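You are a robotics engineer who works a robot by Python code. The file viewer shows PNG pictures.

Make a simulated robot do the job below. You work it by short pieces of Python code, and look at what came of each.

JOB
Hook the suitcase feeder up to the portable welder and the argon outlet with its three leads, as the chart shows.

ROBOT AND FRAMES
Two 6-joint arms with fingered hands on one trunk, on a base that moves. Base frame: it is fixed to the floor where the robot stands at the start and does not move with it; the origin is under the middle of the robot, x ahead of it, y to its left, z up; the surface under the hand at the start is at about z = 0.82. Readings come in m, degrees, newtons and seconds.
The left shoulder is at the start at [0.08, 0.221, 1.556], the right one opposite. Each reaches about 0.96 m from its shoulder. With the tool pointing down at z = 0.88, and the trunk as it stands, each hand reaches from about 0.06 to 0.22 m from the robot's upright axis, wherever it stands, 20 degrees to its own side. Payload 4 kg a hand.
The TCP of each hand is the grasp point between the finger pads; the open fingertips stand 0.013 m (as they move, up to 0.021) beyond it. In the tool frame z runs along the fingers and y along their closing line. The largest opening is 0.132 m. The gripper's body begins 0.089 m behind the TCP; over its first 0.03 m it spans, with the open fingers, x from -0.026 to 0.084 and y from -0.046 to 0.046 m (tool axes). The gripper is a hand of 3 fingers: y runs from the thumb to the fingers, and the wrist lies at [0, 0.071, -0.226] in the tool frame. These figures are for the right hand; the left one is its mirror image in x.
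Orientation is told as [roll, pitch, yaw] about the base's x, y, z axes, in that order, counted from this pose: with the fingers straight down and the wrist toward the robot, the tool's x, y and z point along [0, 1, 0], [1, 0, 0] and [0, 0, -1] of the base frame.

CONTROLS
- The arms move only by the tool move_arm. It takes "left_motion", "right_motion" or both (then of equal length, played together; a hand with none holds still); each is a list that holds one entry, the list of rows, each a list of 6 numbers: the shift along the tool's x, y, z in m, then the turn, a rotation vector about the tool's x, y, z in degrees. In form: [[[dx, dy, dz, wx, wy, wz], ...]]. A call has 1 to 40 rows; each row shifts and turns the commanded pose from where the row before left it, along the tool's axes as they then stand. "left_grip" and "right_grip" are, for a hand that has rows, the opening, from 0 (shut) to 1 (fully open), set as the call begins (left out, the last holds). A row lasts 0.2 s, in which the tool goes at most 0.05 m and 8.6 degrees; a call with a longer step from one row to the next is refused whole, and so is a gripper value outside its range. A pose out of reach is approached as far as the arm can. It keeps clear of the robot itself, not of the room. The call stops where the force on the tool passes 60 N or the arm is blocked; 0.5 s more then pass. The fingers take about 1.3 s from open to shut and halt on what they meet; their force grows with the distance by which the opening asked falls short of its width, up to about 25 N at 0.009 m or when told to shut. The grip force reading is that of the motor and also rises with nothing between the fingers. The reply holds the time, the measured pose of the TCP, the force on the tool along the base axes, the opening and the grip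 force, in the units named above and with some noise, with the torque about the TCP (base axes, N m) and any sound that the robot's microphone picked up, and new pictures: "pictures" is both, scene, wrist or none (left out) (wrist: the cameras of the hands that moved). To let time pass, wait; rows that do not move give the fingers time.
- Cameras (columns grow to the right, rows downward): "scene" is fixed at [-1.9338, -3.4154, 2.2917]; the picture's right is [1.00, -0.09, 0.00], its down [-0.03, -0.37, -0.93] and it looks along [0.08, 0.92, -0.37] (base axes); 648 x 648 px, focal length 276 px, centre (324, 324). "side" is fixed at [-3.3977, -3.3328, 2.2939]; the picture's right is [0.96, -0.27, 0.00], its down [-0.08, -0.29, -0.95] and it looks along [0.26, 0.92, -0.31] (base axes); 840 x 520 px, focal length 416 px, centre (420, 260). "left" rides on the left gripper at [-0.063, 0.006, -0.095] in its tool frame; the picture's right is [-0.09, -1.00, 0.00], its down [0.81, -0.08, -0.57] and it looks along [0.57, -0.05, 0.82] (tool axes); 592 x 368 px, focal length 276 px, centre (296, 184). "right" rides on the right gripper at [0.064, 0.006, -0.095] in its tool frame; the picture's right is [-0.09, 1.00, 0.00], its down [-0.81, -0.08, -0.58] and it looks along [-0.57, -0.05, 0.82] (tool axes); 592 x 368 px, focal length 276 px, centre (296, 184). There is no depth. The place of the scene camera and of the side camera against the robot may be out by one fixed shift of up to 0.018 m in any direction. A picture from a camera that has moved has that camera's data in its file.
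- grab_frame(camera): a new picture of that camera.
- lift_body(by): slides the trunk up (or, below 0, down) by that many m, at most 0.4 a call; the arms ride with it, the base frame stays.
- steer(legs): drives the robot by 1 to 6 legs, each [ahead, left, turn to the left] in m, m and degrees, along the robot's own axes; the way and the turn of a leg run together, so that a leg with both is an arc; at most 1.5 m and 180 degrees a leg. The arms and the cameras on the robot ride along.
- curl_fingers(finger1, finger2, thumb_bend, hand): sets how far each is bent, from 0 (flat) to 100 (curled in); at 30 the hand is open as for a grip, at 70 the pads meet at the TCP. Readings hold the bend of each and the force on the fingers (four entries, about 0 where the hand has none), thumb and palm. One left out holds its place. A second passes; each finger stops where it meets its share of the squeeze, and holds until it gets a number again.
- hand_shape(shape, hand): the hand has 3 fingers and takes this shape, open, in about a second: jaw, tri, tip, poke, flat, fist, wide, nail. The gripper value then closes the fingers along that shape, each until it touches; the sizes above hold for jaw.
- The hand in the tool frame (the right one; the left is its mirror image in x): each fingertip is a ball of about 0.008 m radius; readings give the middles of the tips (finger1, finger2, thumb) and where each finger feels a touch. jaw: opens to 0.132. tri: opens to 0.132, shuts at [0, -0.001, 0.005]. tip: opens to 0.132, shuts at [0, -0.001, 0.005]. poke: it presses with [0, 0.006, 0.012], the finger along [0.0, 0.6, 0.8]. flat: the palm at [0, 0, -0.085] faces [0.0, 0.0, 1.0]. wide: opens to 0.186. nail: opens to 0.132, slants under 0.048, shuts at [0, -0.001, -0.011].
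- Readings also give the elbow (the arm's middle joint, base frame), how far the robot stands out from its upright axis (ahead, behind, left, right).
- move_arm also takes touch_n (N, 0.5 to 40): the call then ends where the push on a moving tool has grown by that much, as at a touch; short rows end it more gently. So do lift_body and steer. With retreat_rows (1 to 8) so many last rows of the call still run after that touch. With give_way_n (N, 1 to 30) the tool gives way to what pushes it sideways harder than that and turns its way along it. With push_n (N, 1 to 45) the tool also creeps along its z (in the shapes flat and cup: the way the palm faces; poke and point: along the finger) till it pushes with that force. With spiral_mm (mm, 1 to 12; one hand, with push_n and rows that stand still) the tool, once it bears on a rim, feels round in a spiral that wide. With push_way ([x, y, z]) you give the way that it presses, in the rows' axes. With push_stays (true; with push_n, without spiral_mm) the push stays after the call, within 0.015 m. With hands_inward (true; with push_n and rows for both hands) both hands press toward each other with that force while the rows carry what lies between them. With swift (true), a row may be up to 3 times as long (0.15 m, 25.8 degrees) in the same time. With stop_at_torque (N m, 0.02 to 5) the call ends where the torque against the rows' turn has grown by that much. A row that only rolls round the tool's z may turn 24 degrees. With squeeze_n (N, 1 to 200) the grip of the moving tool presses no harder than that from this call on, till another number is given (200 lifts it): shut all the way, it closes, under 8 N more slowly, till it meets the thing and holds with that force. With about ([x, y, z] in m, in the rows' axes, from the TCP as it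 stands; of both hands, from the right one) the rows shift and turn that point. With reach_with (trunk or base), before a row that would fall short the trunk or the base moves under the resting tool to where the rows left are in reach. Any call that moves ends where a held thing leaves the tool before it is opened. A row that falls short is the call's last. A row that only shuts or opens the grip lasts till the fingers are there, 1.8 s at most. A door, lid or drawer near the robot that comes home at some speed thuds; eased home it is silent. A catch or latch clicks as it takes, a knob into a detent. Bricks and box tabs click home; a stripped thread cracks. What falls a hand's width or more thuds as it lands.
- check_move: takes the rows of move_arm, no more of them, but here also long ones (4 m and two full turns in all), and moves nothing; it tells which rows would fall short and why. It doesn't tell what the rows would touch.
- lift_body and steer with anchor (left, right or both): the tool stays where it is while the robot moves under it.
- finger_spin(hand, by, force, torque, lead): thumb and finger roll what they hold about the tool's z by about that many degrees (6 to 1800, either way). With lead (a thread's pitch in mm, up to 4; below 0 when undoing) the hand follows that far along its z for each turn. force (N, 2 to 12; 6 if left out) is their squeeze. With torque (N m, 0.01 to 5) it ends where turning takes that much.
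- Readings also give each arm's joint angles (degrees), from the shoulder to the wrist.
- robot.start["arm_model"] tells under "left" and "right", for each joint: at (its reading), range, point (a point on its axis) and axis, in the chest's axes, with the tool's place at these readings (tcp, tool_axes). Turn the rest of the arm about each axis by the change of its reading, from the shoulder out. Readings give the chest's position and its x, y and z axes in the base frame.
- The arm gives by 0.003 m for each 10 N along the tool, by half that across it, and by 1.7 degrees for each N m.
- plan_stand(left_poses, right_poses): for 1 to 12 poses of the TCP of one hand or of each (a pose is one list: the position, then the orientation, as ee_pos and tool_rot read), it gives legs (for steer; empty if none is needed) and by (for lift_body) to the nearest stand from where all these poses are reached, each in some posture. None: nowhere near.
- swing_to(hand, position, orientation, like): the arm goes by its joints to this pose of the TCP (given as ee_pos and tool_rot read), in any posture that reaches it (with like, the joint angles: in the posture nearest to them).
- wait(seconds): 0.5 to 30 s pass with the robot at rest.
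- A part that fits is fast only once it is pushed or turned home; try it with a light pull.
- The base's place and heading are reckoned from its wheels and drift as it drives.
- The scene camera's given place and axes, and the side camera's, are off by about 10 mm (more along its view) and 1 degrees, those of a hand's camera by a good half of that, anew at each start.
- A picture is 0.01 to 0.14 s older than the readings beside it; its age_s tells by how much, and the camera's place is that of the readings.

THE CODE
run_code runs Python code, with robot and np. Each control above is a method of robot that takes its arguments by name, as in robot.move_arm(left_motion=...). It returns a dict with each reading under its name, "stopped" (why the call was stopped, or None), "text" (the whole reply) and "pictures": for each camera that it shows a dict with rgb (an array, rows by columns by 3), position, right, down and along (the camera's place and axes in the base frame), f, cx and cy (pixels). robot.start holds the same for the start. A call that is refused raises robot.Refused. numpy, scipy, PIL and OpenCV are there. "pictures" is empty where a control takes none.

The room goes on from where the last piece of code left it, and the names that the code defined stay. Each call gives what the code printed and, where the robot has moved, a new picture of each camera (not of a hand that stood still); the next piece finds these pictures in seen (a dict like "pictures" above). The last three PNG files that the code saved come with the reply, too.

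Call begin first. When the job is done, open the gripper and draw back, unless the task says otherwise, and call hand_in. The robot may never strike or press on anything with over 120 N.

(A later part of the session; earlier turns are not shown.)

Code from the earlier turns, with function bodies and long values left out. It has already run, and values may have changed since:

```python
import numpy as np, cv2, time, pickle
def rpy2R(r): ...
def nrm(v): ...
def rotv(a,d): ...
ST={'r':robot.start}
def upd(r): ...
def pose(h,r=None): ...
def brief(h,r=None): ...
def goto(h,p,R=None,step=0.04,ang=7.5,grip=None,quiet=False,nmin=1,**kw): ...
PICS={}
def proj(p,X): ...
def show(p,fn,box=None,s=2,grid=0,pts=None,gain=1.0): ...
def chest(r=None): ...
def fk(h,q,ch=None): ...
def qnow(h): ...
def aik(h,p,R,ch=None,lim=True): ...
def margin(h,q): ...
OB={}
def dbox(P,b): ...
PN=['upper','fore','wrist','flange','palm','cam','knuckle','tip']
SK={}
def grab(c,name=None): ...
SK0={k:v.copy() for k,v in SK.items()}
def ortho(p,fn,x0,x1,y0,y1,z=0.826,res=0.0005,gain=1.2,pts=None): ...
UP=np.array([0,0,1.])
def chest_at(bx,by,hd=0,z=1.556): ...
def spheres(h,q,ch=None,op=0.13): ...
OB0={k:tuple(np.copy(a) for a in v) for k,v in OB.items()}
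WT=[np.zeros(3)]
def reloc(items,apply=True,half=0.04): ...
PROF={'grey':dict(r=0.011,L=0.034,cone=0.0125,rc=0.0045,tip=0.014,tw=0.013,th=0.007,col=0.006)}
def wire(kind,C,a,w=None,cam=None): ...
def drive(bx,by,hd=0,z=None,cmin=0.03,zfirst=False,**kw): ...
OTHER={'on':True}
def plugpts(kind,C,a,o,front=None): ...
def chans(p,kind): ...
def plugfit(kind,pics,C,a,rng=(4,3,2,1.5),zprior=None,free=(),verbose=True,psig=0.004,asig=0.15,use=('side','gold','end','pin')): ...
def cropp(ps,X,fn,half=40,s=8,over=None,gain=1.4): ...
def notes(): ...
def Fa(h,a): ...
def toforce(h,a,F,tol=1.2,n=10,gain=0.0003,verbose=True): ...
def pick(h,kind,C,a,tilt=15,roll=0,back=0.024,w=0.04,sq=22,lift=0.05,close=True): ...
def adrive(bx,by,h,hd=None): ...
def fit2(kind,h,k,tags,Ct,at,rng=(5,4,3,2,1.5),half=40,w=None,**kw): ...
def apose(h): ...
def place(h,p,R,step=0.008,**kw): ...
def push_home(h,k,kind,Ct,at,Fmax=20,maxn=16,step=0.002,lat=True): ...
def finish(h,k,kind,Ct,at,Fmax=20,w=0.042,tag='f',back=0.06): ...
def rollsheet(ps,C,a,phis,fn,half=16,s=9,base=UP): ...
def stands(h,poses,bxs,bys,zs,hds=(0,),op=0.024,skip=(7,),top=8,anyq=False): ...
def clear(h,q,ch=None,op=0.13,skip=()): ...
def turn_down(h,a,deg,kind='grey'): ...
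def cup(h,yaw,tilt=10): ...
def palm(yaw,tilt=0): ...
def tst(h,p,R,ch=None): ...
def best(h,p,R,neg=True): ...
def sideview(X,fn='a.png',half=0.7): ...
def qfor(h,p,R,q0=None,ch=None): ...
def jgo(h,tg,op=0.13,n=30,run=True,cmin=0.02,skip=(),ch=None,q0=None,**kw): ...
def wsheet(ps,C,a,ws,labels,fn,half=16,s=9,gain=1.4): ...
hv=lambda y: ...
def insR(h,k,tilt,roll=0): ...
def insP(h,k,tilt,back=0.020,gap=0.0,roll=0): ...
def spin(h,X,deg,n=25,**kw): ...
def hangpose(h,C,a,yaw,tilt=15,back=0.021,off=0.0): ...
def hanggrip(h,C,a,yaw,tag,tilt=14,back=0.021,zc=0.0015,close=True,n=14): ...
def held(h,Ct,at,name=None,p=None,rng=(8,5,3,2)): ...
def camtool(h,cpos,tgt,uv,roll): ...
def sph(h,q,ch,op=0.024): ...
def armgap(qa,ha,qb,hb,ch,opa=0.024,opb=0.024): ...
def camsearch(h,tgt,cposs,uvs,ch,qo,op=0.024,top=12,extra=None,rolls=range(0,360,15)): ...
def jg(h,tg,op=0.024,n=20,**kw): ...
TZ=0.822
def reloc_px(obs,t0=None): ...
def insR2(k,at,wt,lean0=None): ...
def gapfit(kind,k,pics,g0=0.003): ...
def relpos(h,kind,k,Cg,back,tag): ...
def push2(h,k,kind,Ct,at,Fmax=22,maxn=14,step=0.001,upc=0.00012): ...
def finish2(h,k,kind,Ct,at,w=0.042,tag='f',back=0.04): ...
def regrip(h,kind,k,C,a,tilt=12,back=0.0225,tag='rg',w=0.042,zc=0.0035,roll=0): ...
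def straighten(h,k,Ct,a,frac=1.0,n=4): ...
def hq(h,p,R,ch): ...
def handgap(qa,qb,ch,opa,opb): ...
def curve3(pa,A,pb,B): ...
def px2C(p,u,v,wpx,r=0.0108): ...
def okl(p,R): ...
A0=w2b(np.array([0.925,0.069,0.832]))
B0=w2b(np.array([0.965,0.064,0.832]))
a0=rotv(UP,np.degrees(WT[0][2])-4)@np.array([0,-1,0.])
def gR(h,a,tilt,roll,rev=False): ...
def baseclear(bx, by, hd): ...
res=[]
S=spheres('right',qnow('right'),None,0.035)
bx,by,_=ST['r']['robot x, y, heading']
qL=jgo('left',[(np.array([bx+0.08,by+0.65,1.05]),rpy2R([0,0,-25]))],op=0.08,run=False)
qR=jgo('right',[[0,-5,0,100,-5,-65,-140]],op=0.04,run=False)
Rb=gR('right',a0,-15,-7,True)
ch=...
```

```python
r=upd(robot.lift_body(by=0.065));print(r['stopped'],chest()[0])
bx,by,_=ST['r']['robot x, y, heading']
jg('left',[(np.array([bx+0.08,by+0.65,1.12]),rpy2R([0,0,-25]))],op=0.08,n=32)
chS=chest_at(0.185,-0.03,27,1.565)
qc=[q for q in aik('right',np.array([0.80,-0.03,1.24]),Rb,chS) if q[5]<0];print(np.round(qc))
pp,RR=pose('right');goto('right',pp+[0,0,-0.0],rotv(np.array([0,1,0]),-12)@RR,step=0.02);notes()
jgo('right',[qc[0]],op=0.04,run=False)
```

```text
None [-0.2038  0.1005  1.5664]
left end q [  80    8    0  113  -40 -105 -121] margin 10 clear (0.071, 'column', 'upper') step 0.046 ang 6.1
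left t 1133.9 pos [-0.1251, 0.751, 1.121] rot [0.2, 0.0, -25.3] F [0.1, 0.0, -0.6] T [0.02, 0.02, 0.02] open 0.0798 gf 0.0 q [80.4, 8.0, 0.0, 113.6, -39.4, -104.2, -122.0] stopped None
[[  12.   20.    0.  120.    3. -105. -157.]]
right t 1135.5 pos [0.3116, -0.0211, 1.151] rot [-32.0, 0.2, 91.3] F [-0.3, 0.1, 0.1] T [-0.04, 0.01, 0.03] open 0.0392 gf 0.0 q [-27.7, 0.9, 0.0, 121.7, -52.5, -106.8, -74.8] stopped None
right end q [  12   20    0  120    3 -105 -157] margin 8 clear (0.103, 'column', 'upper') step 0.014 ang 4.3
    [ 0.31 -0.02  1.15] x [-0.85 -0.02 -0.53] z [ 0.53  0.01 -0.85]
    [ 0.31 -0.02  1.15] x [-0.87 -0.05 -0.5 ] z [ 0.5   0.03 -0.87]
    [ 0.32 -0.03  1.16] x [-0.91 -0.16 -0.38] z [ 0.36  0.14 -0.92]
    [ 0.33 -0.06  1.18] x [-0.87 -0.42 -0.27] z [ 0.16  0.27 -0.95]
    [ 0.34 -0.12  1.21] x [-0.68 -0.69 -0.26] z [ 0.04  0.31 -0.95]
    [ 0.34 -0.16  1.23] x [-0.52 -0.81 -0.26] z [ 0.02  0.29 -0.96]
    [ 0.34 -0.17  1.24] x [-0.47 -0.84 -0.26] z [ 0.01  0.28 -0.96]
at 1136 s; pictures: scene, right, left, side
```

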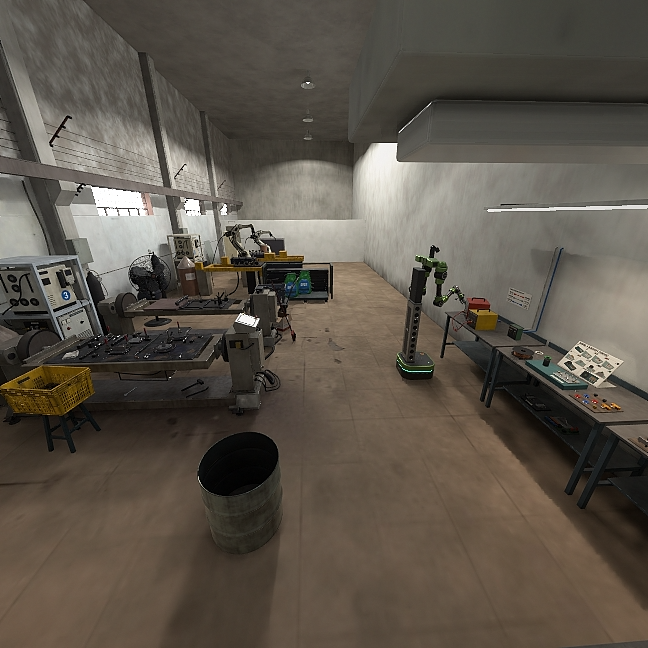

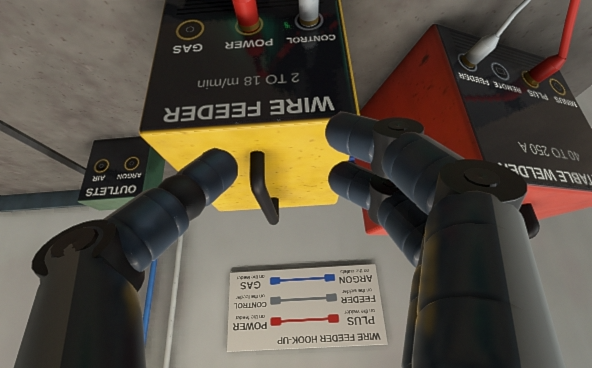

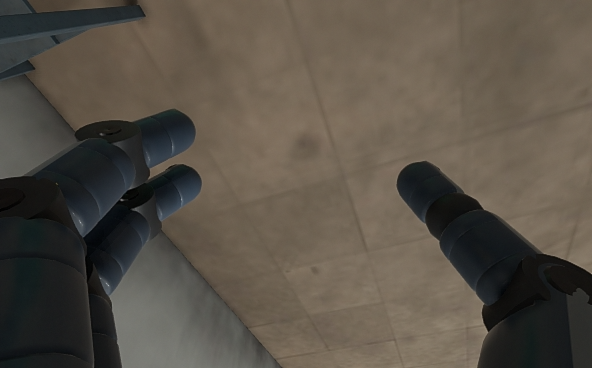

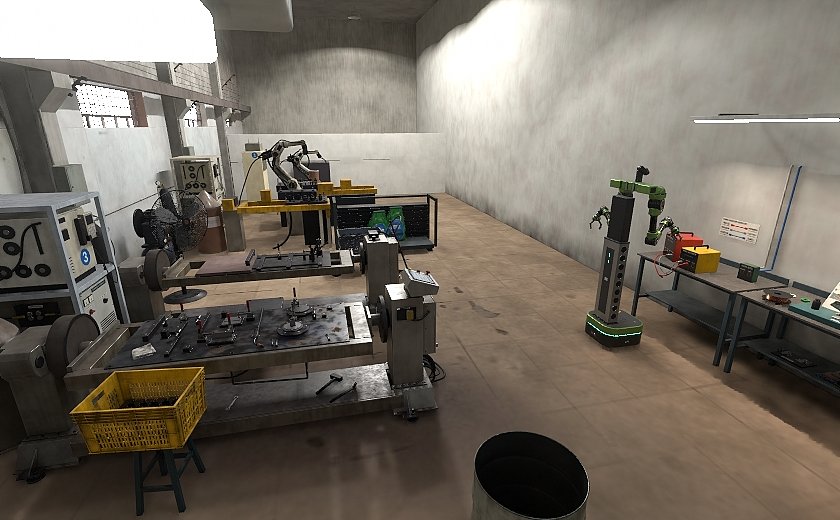

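```python
p=grab('right','rl20');print(list(SK0))
for k_ in SK0: print(k_,proj(p,SK[k_]))
print(WT)
reloc([(p,'GAS'),(p,'ARGON'),(p,'AIR'),(p,'MINUS')],apply=False,half=0.03) if False else None
show(p,'a.png',box=(70,0,330,200),s=5,grid=10,pts=[proj(p,SK[k_]) for k_ in SK0])
show(p,'b.png',box=(440,20,592,120),s=6,grid=10,pts=[proj(p,SK[k_]) for k_ in SK0])
```

```text
['FEEDER', 'REMOTE', 'PLUS', 'MINUS', 'GAS', 'POWER', 'CONTROL', 'AIR', 'ARGON']
FEEDER [467.5232  62.3921]
REMOTE [500.1324  71.4583]
PLUS [529.6894  79.7323]
MINUS [556.6441  87.3241]
GAS [189.6328  29.527 ]
POWER [248.5806  24.8116]
CONTROL [308.1304  20.0228]
AIR [100.2382 165.5699]
ARGON [130.4362 163.1882]
[array([0.0092, 0.0391, 0.0541])]
at 1136 s; pictures: a.png, b.png
```

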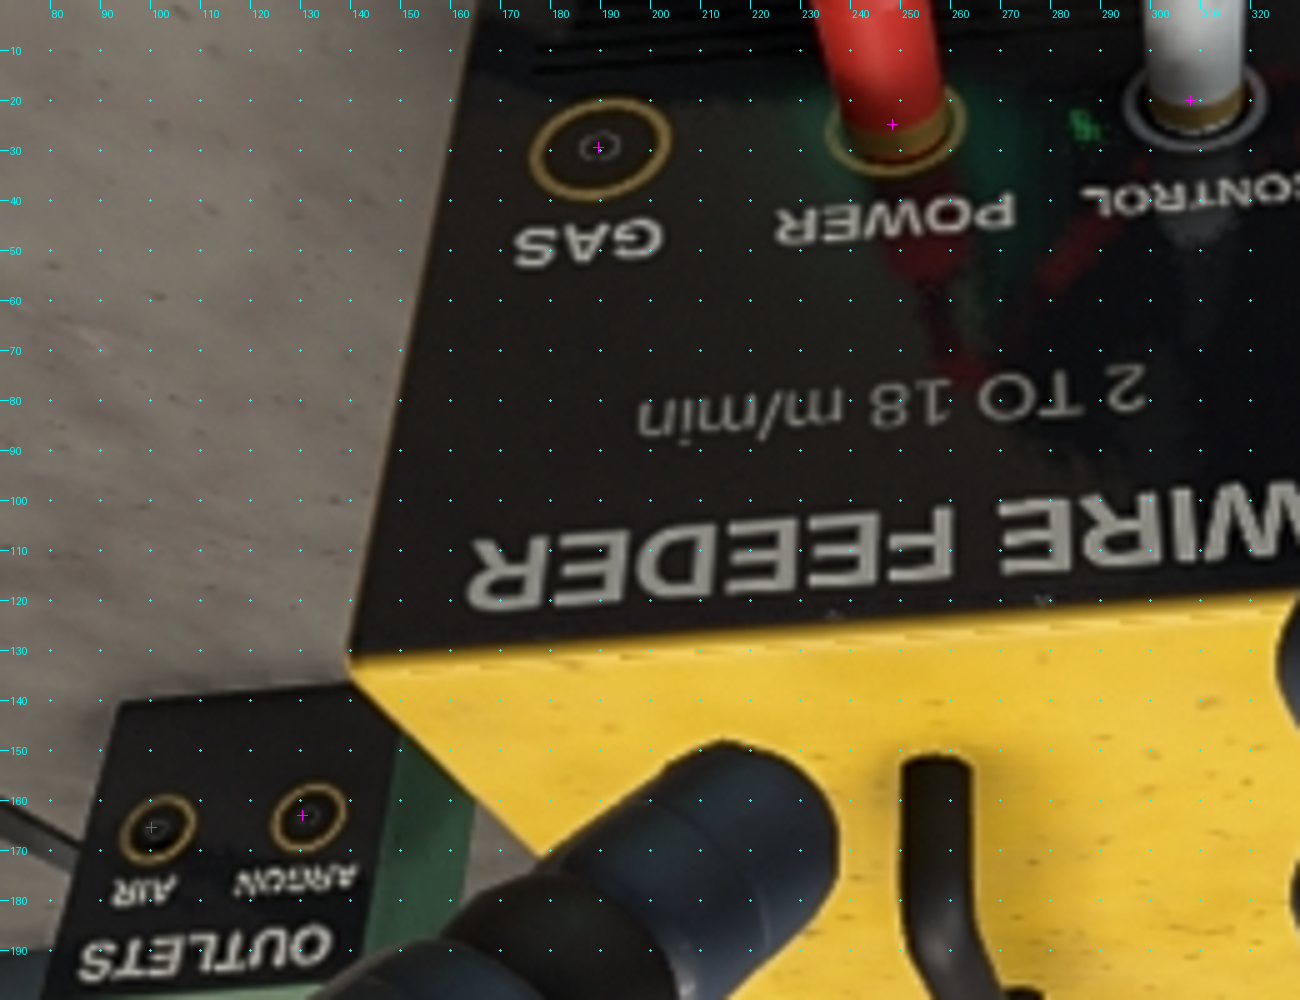

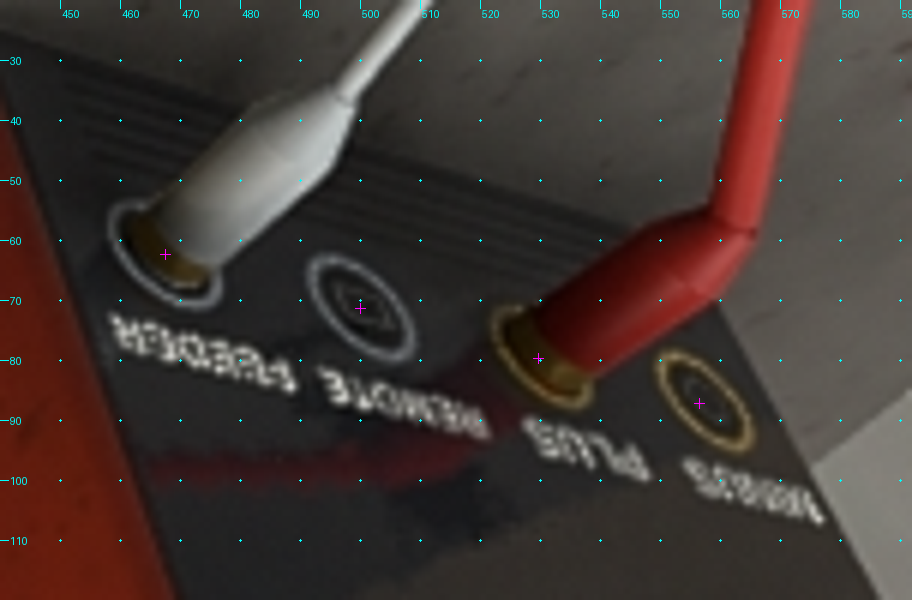

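```python
jgo('right',[qc[0]],op=0.04,n=22)
OB['redloop']=(np.array([0.335,0.10,0.72]),np.array([0.06,0.22,0.15]),np.eye(3));OB0['redloop']=(OB0['redloop'][0],np.array([0.06,0.22,0.15]),OB0['redloop'][2])
drive(0.10,-0.03,27)
sideview(np.array([0.35,-0.05,0.65]),'a.png',0.7);print(ST['r'].get('stands out'),[l for l in ST['r']['text'].split('\n') if l.startswith('stands')])
```

```text
right end q [  12   20    0  120    3 -105 -157] margin 8 clear (0.103, 'column', 'upper') step 0.019 ang 5.8
right t 1140.9 pos [0.3402, -0.1732, 1.2404] rot [-15.1, -6.6, 152.5] F [-1.1, -0.4, 0.4] T [0.0, -0.02, 0.0] open 0.0392 gf 0.1 q [12.7, 19.1, 0.0, 122.0, 2.7, -105.1, -156.9] stopped None
drive clear (9,)
base [0.089, -0.0268, 27.9] None
[0.608, 0.29, 0.691, 0.388] ['stands out: [0.608, 0.29, 0.691, 0.388]']
at 1145 s; pictures: scene, right, left, side, a.png
```

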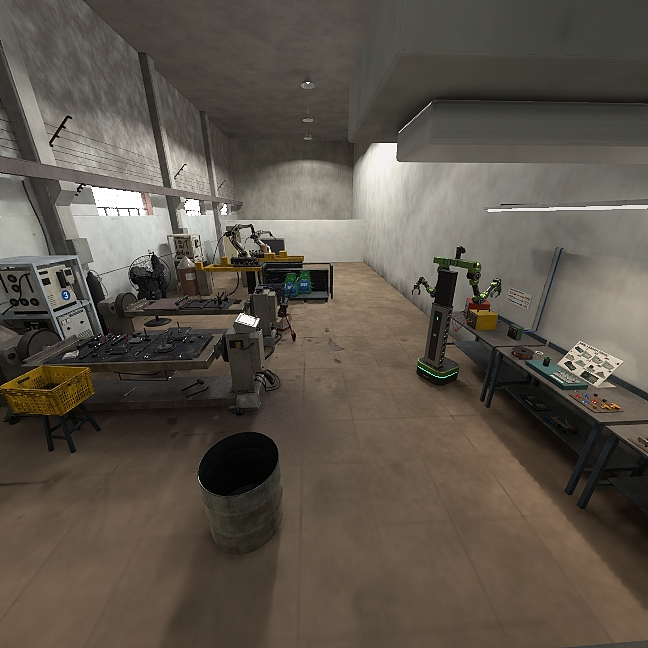

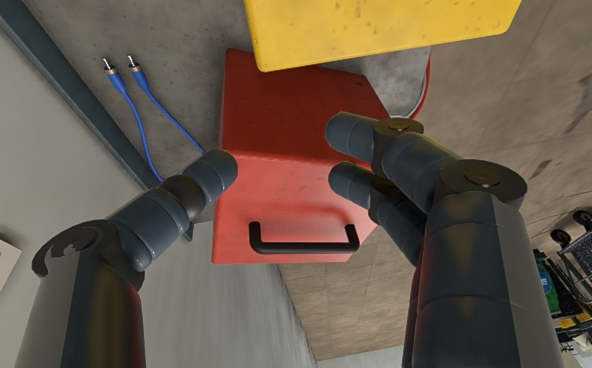

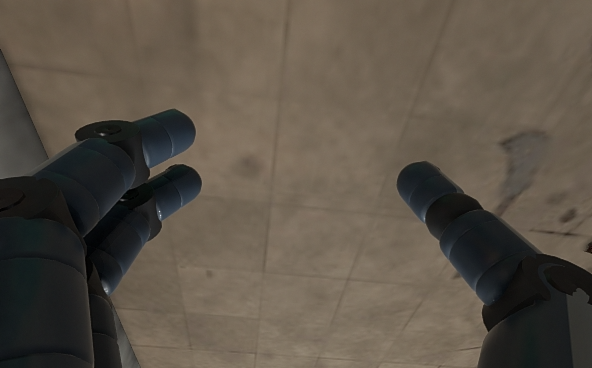

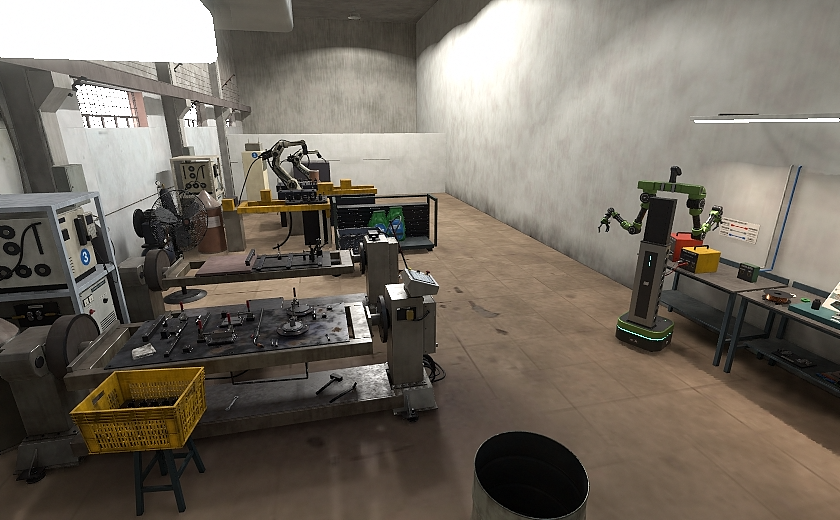

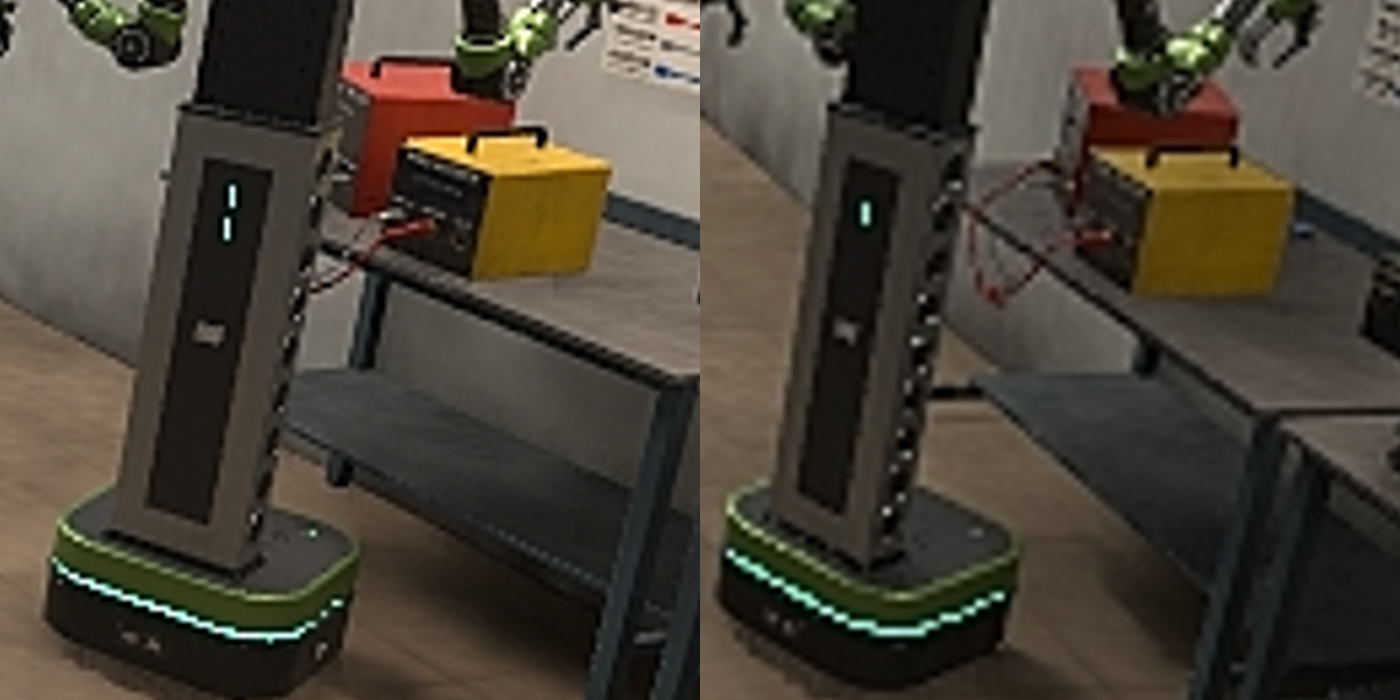

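```python
drive(0.185,-0.03,27.9)
p=grab('right','bl1')
def boxpts(n):
    c,hf,R=OB[n];return [c+R@(hf*np.array([i,j,l])) for i in(-1,1) for j in(-1,1) for l in(-1,1)]
pts=[proj(p,X) for n in('red','yel') for X in boxpts(n)]+[proj(p,A0),proj(p,B0)]
show(p,'a.png',s=2,pts=pts,grid=0)
ortho(p,'b.png',0.75,1.06,-0.05,0.35,z=0.832,res=0.0004,pts=[A0,B0]);brief('right')
```

```text
drive clear (0.096, 'yelh', 'upper', 'right')
base [0.1866, -0.0282, 28.2] None
right t 1146.8 pos [0.7911, -0.0173, 1.2425] rot [-15.0, -6.4, 180.0] F [-0.6, 0.0, -0.9] T [0.0, 0.02, 0.02] open 0.0392 gf 0.0 q [12.5, 19.1, 0.0, 122.0, 2.6, -105.1, -156.8] stopped None
at 1147 s; pictures: scene, right, left, side, a.png, b.png
```

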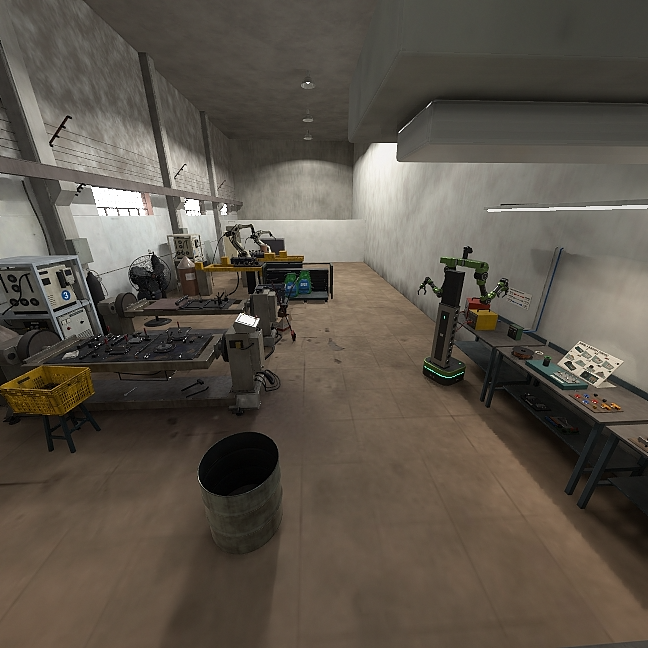

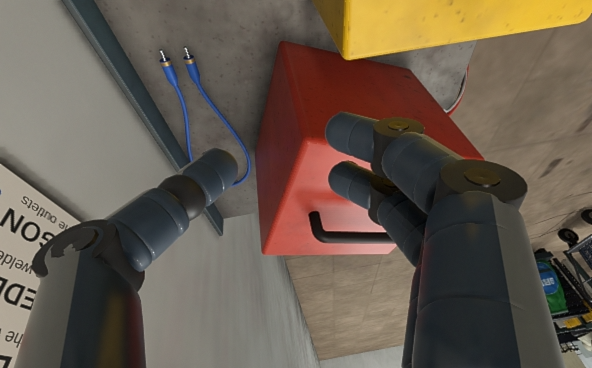

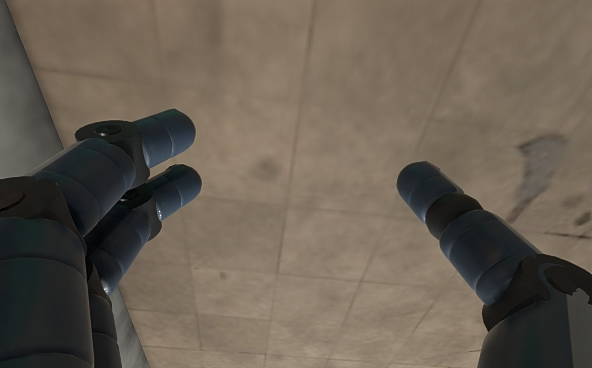

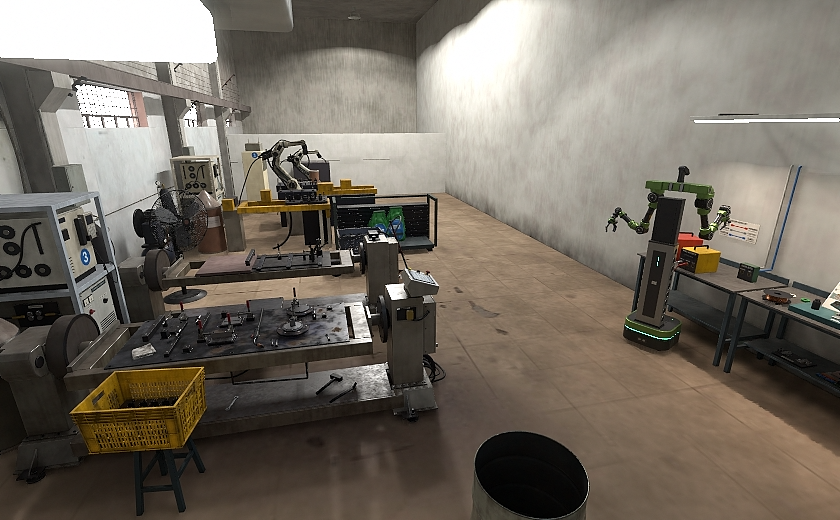

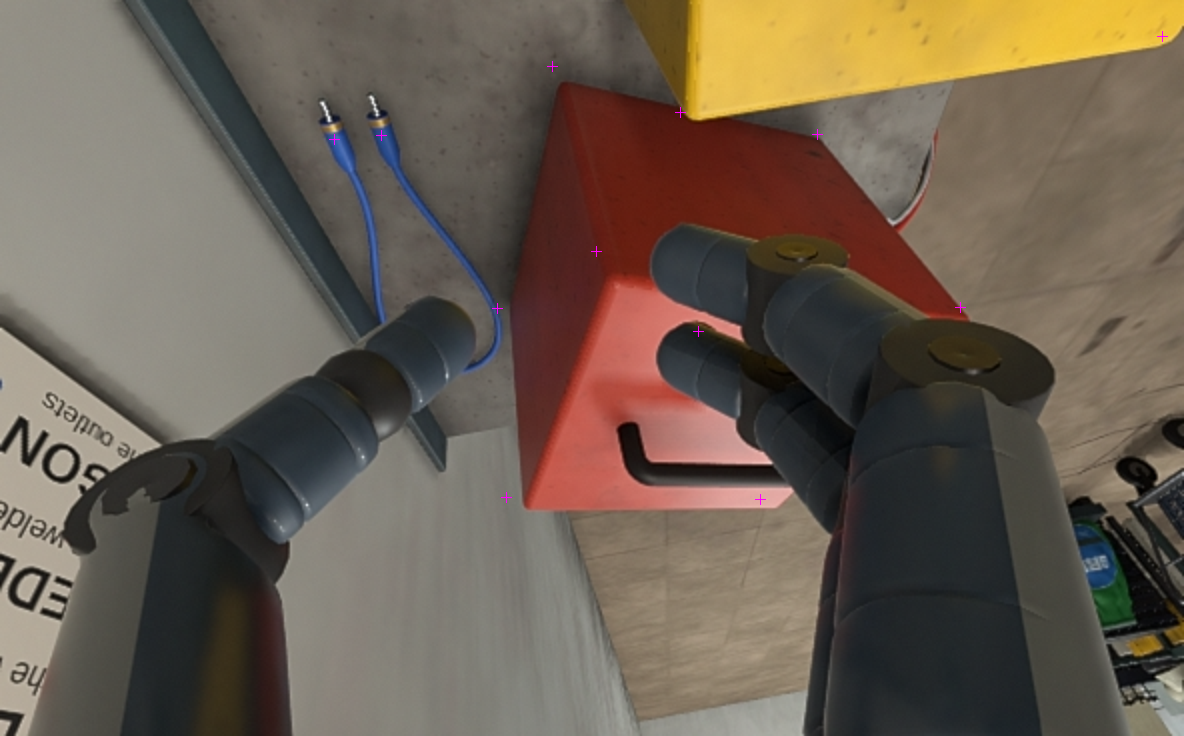

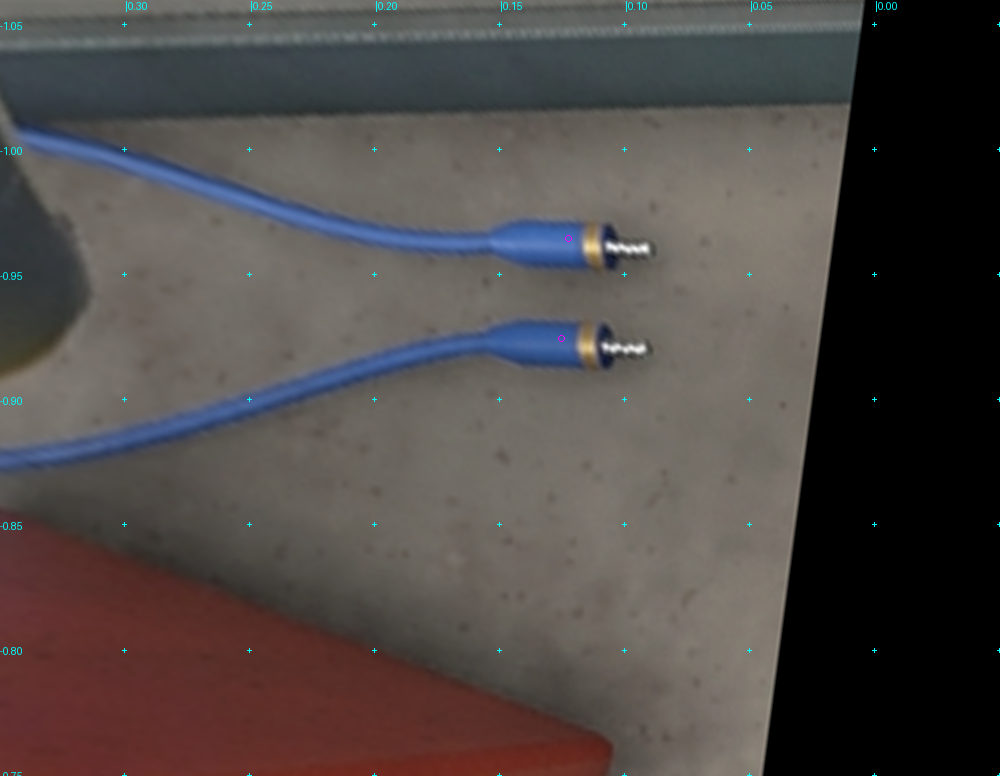

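```python
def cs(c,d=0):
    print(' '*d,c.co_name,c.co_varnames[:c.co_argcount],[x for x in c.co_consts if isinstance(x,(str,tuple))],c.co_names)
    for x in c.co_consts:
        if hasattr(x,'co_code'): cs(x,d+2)
cs(plugfit.__code__)
A0=np.array([0.922,0.127,0.8312]);a0=nrm([-0.04,-1,0]);Rb=gR('right',a0,-15,-6,True)
ch=chest();jgo('right',[(A0+[0,-0.02,0.2],Rb)],op=0.04,n=14)
drive(*ST['r']['robot x, y, heading'],z=1.485)
jgo('right',[(A0+[0,-0.01,0.045],Rb)],op=0.04,n=12,skip=(7,6),touch_n=6)
p=grab('right','bl2');show(p,'a.png',s=2)
for dz in(0.02,0.0):
    q=qfor('right',A0+[0,0,dz],Rb);print(np.round(q),margin('right',q),clear('right',q,None,0.035,(7,6)))
```

```text
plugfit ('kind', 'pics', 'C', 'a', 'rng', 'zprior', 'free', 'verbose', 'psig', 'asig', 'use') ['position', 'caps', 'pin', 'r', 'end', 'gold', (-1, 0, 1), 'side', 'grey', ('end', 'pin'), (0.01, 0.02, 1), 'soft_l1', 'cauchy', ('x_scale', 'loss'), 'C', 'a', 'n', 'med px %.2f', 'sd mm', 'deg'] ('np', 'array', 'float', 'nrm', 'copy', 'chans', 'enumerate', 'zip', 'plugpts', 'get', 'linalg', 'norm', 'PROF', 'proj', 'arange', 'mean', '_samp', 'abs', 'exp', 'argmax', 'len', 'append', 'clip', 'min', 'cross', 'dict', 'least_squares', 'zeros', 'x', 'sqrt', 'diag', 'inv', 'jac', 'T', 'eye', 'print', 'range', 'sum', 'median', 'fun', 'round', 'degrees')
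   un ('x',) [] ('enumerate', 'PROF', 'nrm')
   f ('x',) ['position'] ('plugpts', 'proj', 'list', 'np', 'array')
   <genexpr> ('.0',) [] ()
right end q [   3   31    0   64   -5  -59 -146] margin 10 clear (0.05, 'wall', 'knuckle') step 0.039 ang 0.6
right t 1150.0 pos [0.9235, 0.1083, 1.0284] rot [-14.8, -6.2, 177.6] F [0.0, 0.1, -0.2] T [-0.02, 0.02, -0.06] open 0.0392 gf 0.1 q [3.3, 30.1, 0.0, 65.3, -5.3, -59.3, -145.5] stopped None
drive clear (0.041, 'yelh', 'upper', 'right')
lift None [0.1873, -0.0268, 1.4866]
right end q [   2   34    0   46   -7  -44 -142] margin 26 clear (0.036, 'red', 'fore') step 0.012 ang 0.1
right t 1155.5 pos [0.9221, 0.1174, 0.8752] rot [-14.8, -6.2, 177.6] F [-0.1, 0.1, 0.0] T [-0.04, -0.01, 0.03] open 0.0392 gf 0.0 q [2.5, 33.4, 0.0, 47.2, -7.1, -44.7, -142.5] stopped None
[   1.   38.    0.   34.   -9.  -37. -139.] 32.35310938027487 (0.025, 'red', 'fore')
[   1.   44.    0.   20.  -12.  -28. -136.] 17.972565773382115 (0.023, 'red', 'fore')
at 1156 s; pictures: scene, right, left, side, a.png
```

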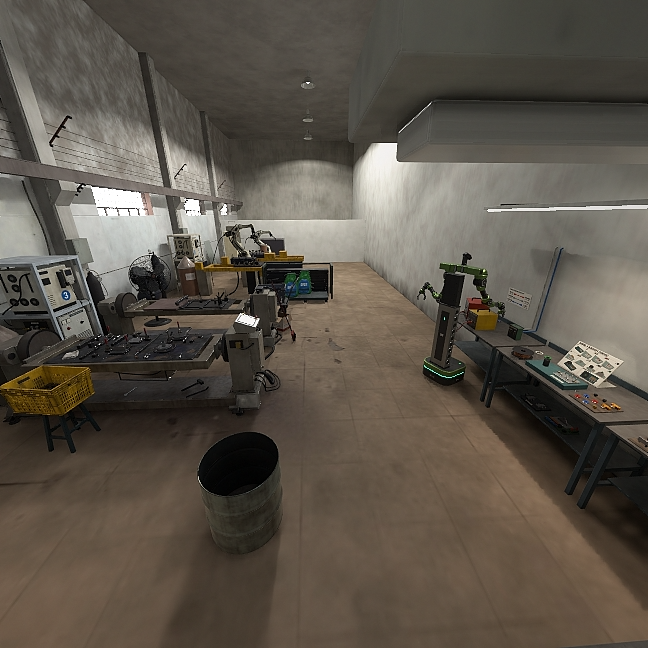

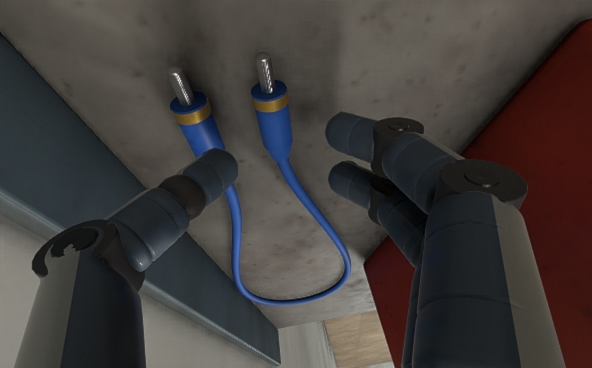

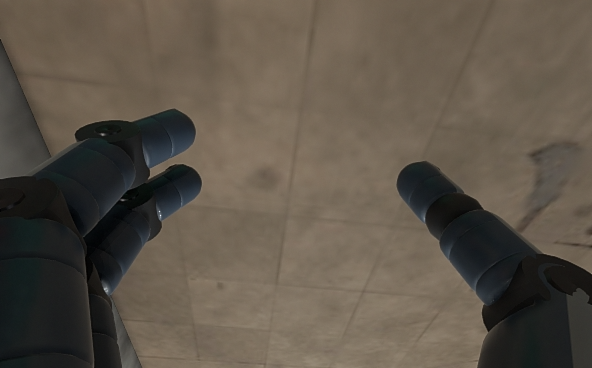

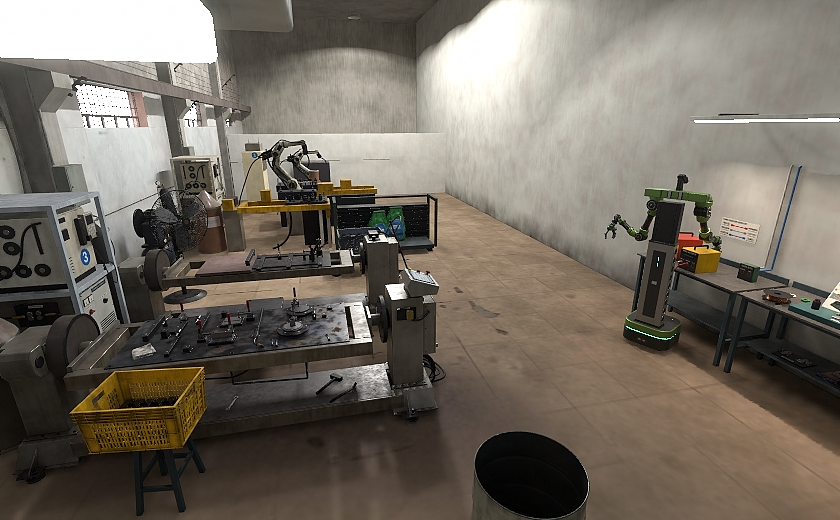

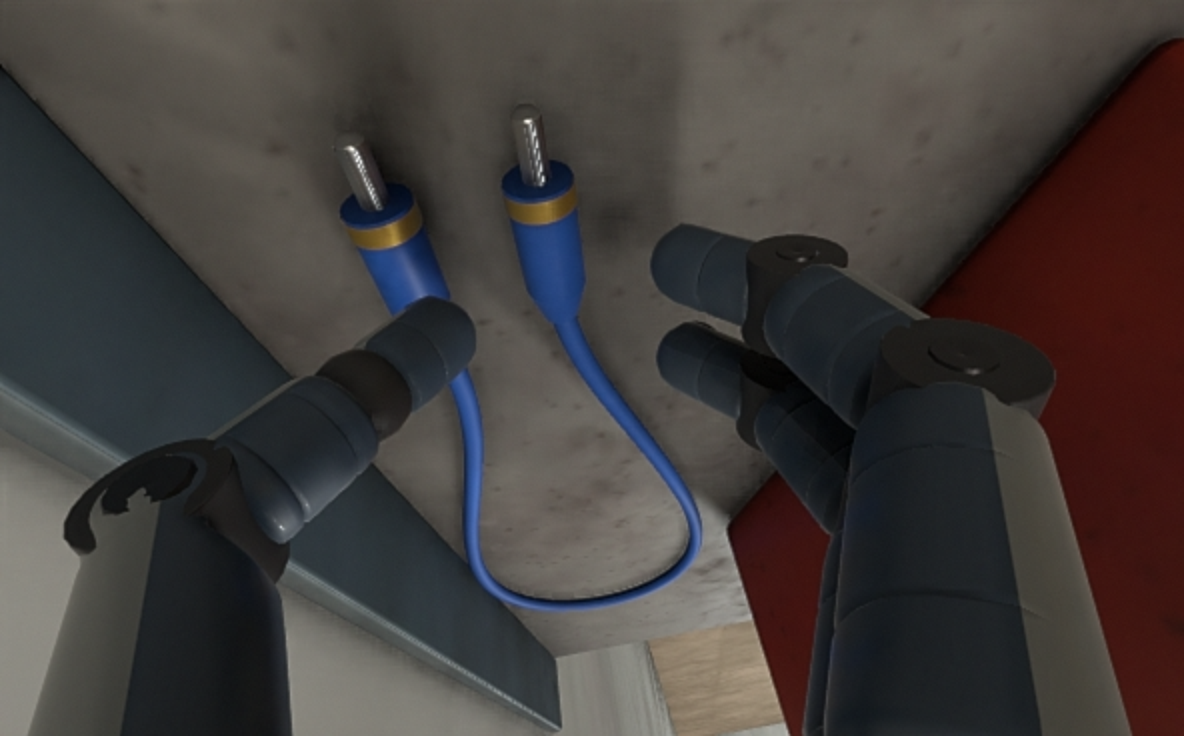

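```python
cs(chans.__code__);cs(plugpts.__code__)
PROF['blue']=dict(r=0.0095,L=0.0335,cone=0.0125,rc=0.0035,tip=0.0185,rt=0.0035,col=0.0075,col0=0.0012)
p=PICS['bl2']
C=np.array([0.9215,0.1075,TZ+0.0095])
try:
    CA,aA=plugfit('blue',[p],C,a0,rng=(6,4,3,2),zprior=TZ+0.0095,free=('r','col','tip','rt','L'))
    print(PROF['blue'])
except Exception as e:
    import traceback;traceback.print_exc();CA,aA=C,a0
cropp([p,PICS['bl1']],CA-aA*0.012,'a.png',half=60,s=6,over=wire('blue',CA,aA),gain=1.5)
```

```text
chans ('p', 'kind') ['rgb', (0, 0), (Ellipsis, 1), (Ellipsis, 2), (Ellipsis, 0), ('red', 'blue')] ('cv2', 'GaussianBlur', 'astype', 'np', 'float32', 'sum', 'minimum', 'log', 'mean', 'get', 'dstack')
 plugpts ('kind', 'C', 'a', 'o', 'front') ['r', 'col', 'L', 'side', 'dr', (0.002, 0.004), 'gold', 'cone', 'rc', 'end', 'rt', 'tip', 'pin'] ('PROF', 'nrm', 'np', 'array', 'float', 'linspace', 'append', 'get', 'cos', 'sin', 'cross')
   sil ('c', 'rr') [(1, -1)] ('np', 'linalg', 'norm', 'cross', 'min', 'sqrt', 'arccos')
blue C [0.9237 0.1048 0.8315] a [-0.0441 -0.999   0.0021] n [63] med px 0.13 sd mm [0.07 0.34 0.5 ] deg [0.2 0.8] {'r': 0.0086, 'col': 0.0067, 'tip': 0.016, 'rt': 0.0012, 'L': 0.0313}
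{'r': np.float64(0.008597213642898548), 'L': np.float64(0.031311792992891295), 'cone': 0.0125, 'rc': 0.0035, 'tip': np.float64(0.01595313142902308), 'rt': np.float64(0.0012025992530570826), 'col': np.float64(0.0067495559615641364), 'col0': 0.0012}
at 1156 s; pictures: a.png
```

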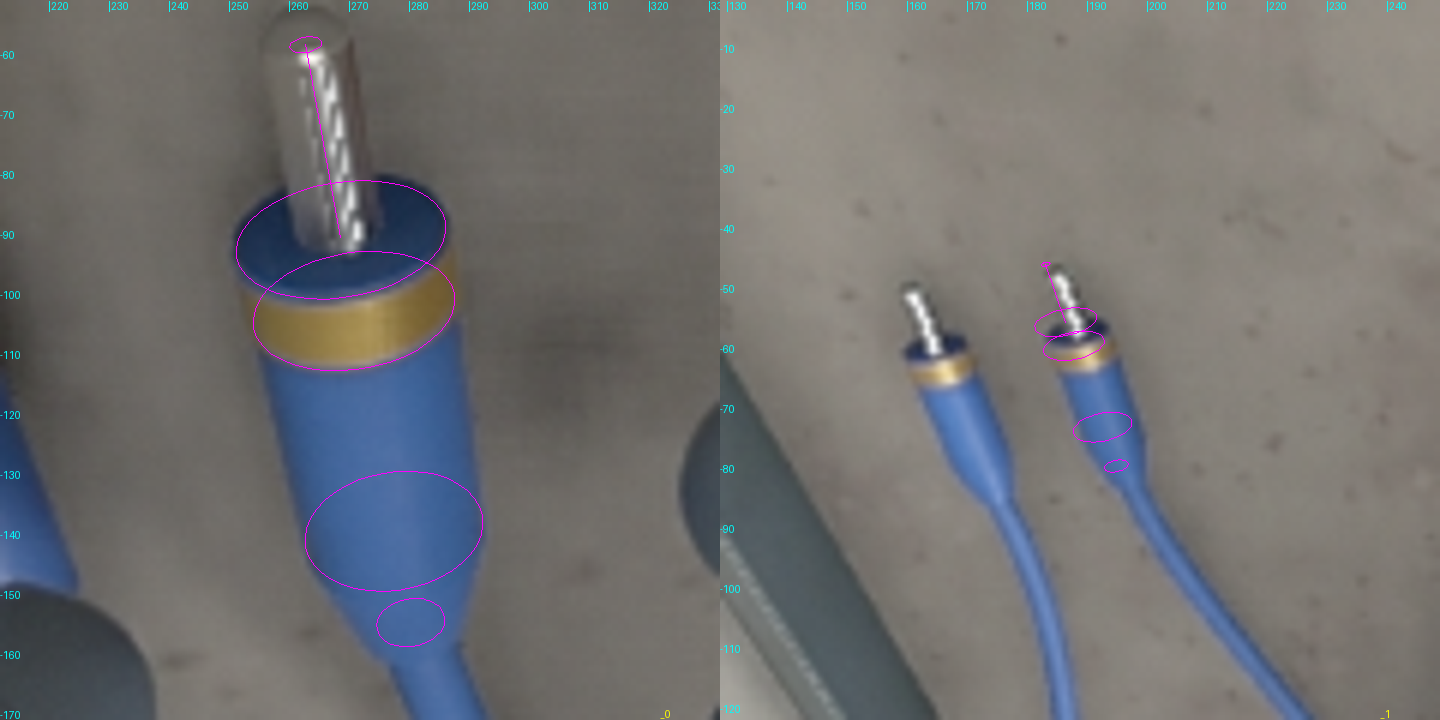

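```python
PROF['blue']=dict(r=0.0089,L=0.034,cone=0.014,rc=0.0035,tip=0.018,rt=0.0035,col=0.0070,col0=0.0012)
U3=('side','gold','end')
CA,aA=plugfit('blue',[p],CA,aA,rng=(4,3,2),zprior=TZ+0.0089,free=('r','col','L','cone'),use=U3)
CB,aB=plugfit('blue',[p],CA+[0.04,0,0],aA,rng=(8,5,3,2),zprior=TZ+0.0089,use=U3)
print(PROF['blue'])
cropp([p,p],CA-aA*0.008,'a.png',half=60,s=6,over=wire('blue',CA,aA)+wire('blue',CB,aB),gain=1.5)
show(p,'b.png',box=(150,40,320,180),s=7,pts=[proj(p,C_+a_*t) for C_,a_ in((CA,aA),(CB,aB)) for t in(0,0.0145,0.018)],gain=1.5)
```

```text
blue C [0.9238 0.1052 0.8309] a [-0.0414 -0.9991  0.0027] n [50] med px 0.12 sd mm [0.08 0.34 0.5 ] deg [0.2 0.9] {'r': 0.0086, 'col': 0.0068, 'L': 0.0339, 'cone': 0.014}
blue C [0.9633 0.1034 0.8308] a [-0.0489 -0.9988  0.0029] n [50] med px 0.11 sd mm [0.18 0.31 0.41] deg [0.3 0.7] {}
{'r': np.float64(0.008615690961069143), 'L': np.float64(0.033934628144304146), 'cone': np.float64(0.014), 'rc': 0.0035, 'tip': 0.018, 'rt': 0.0035, 'col': np.float64(0.006789160181893165), 'col0': 0.0012}
at 1156 s; pictures: a.png, b.png
```

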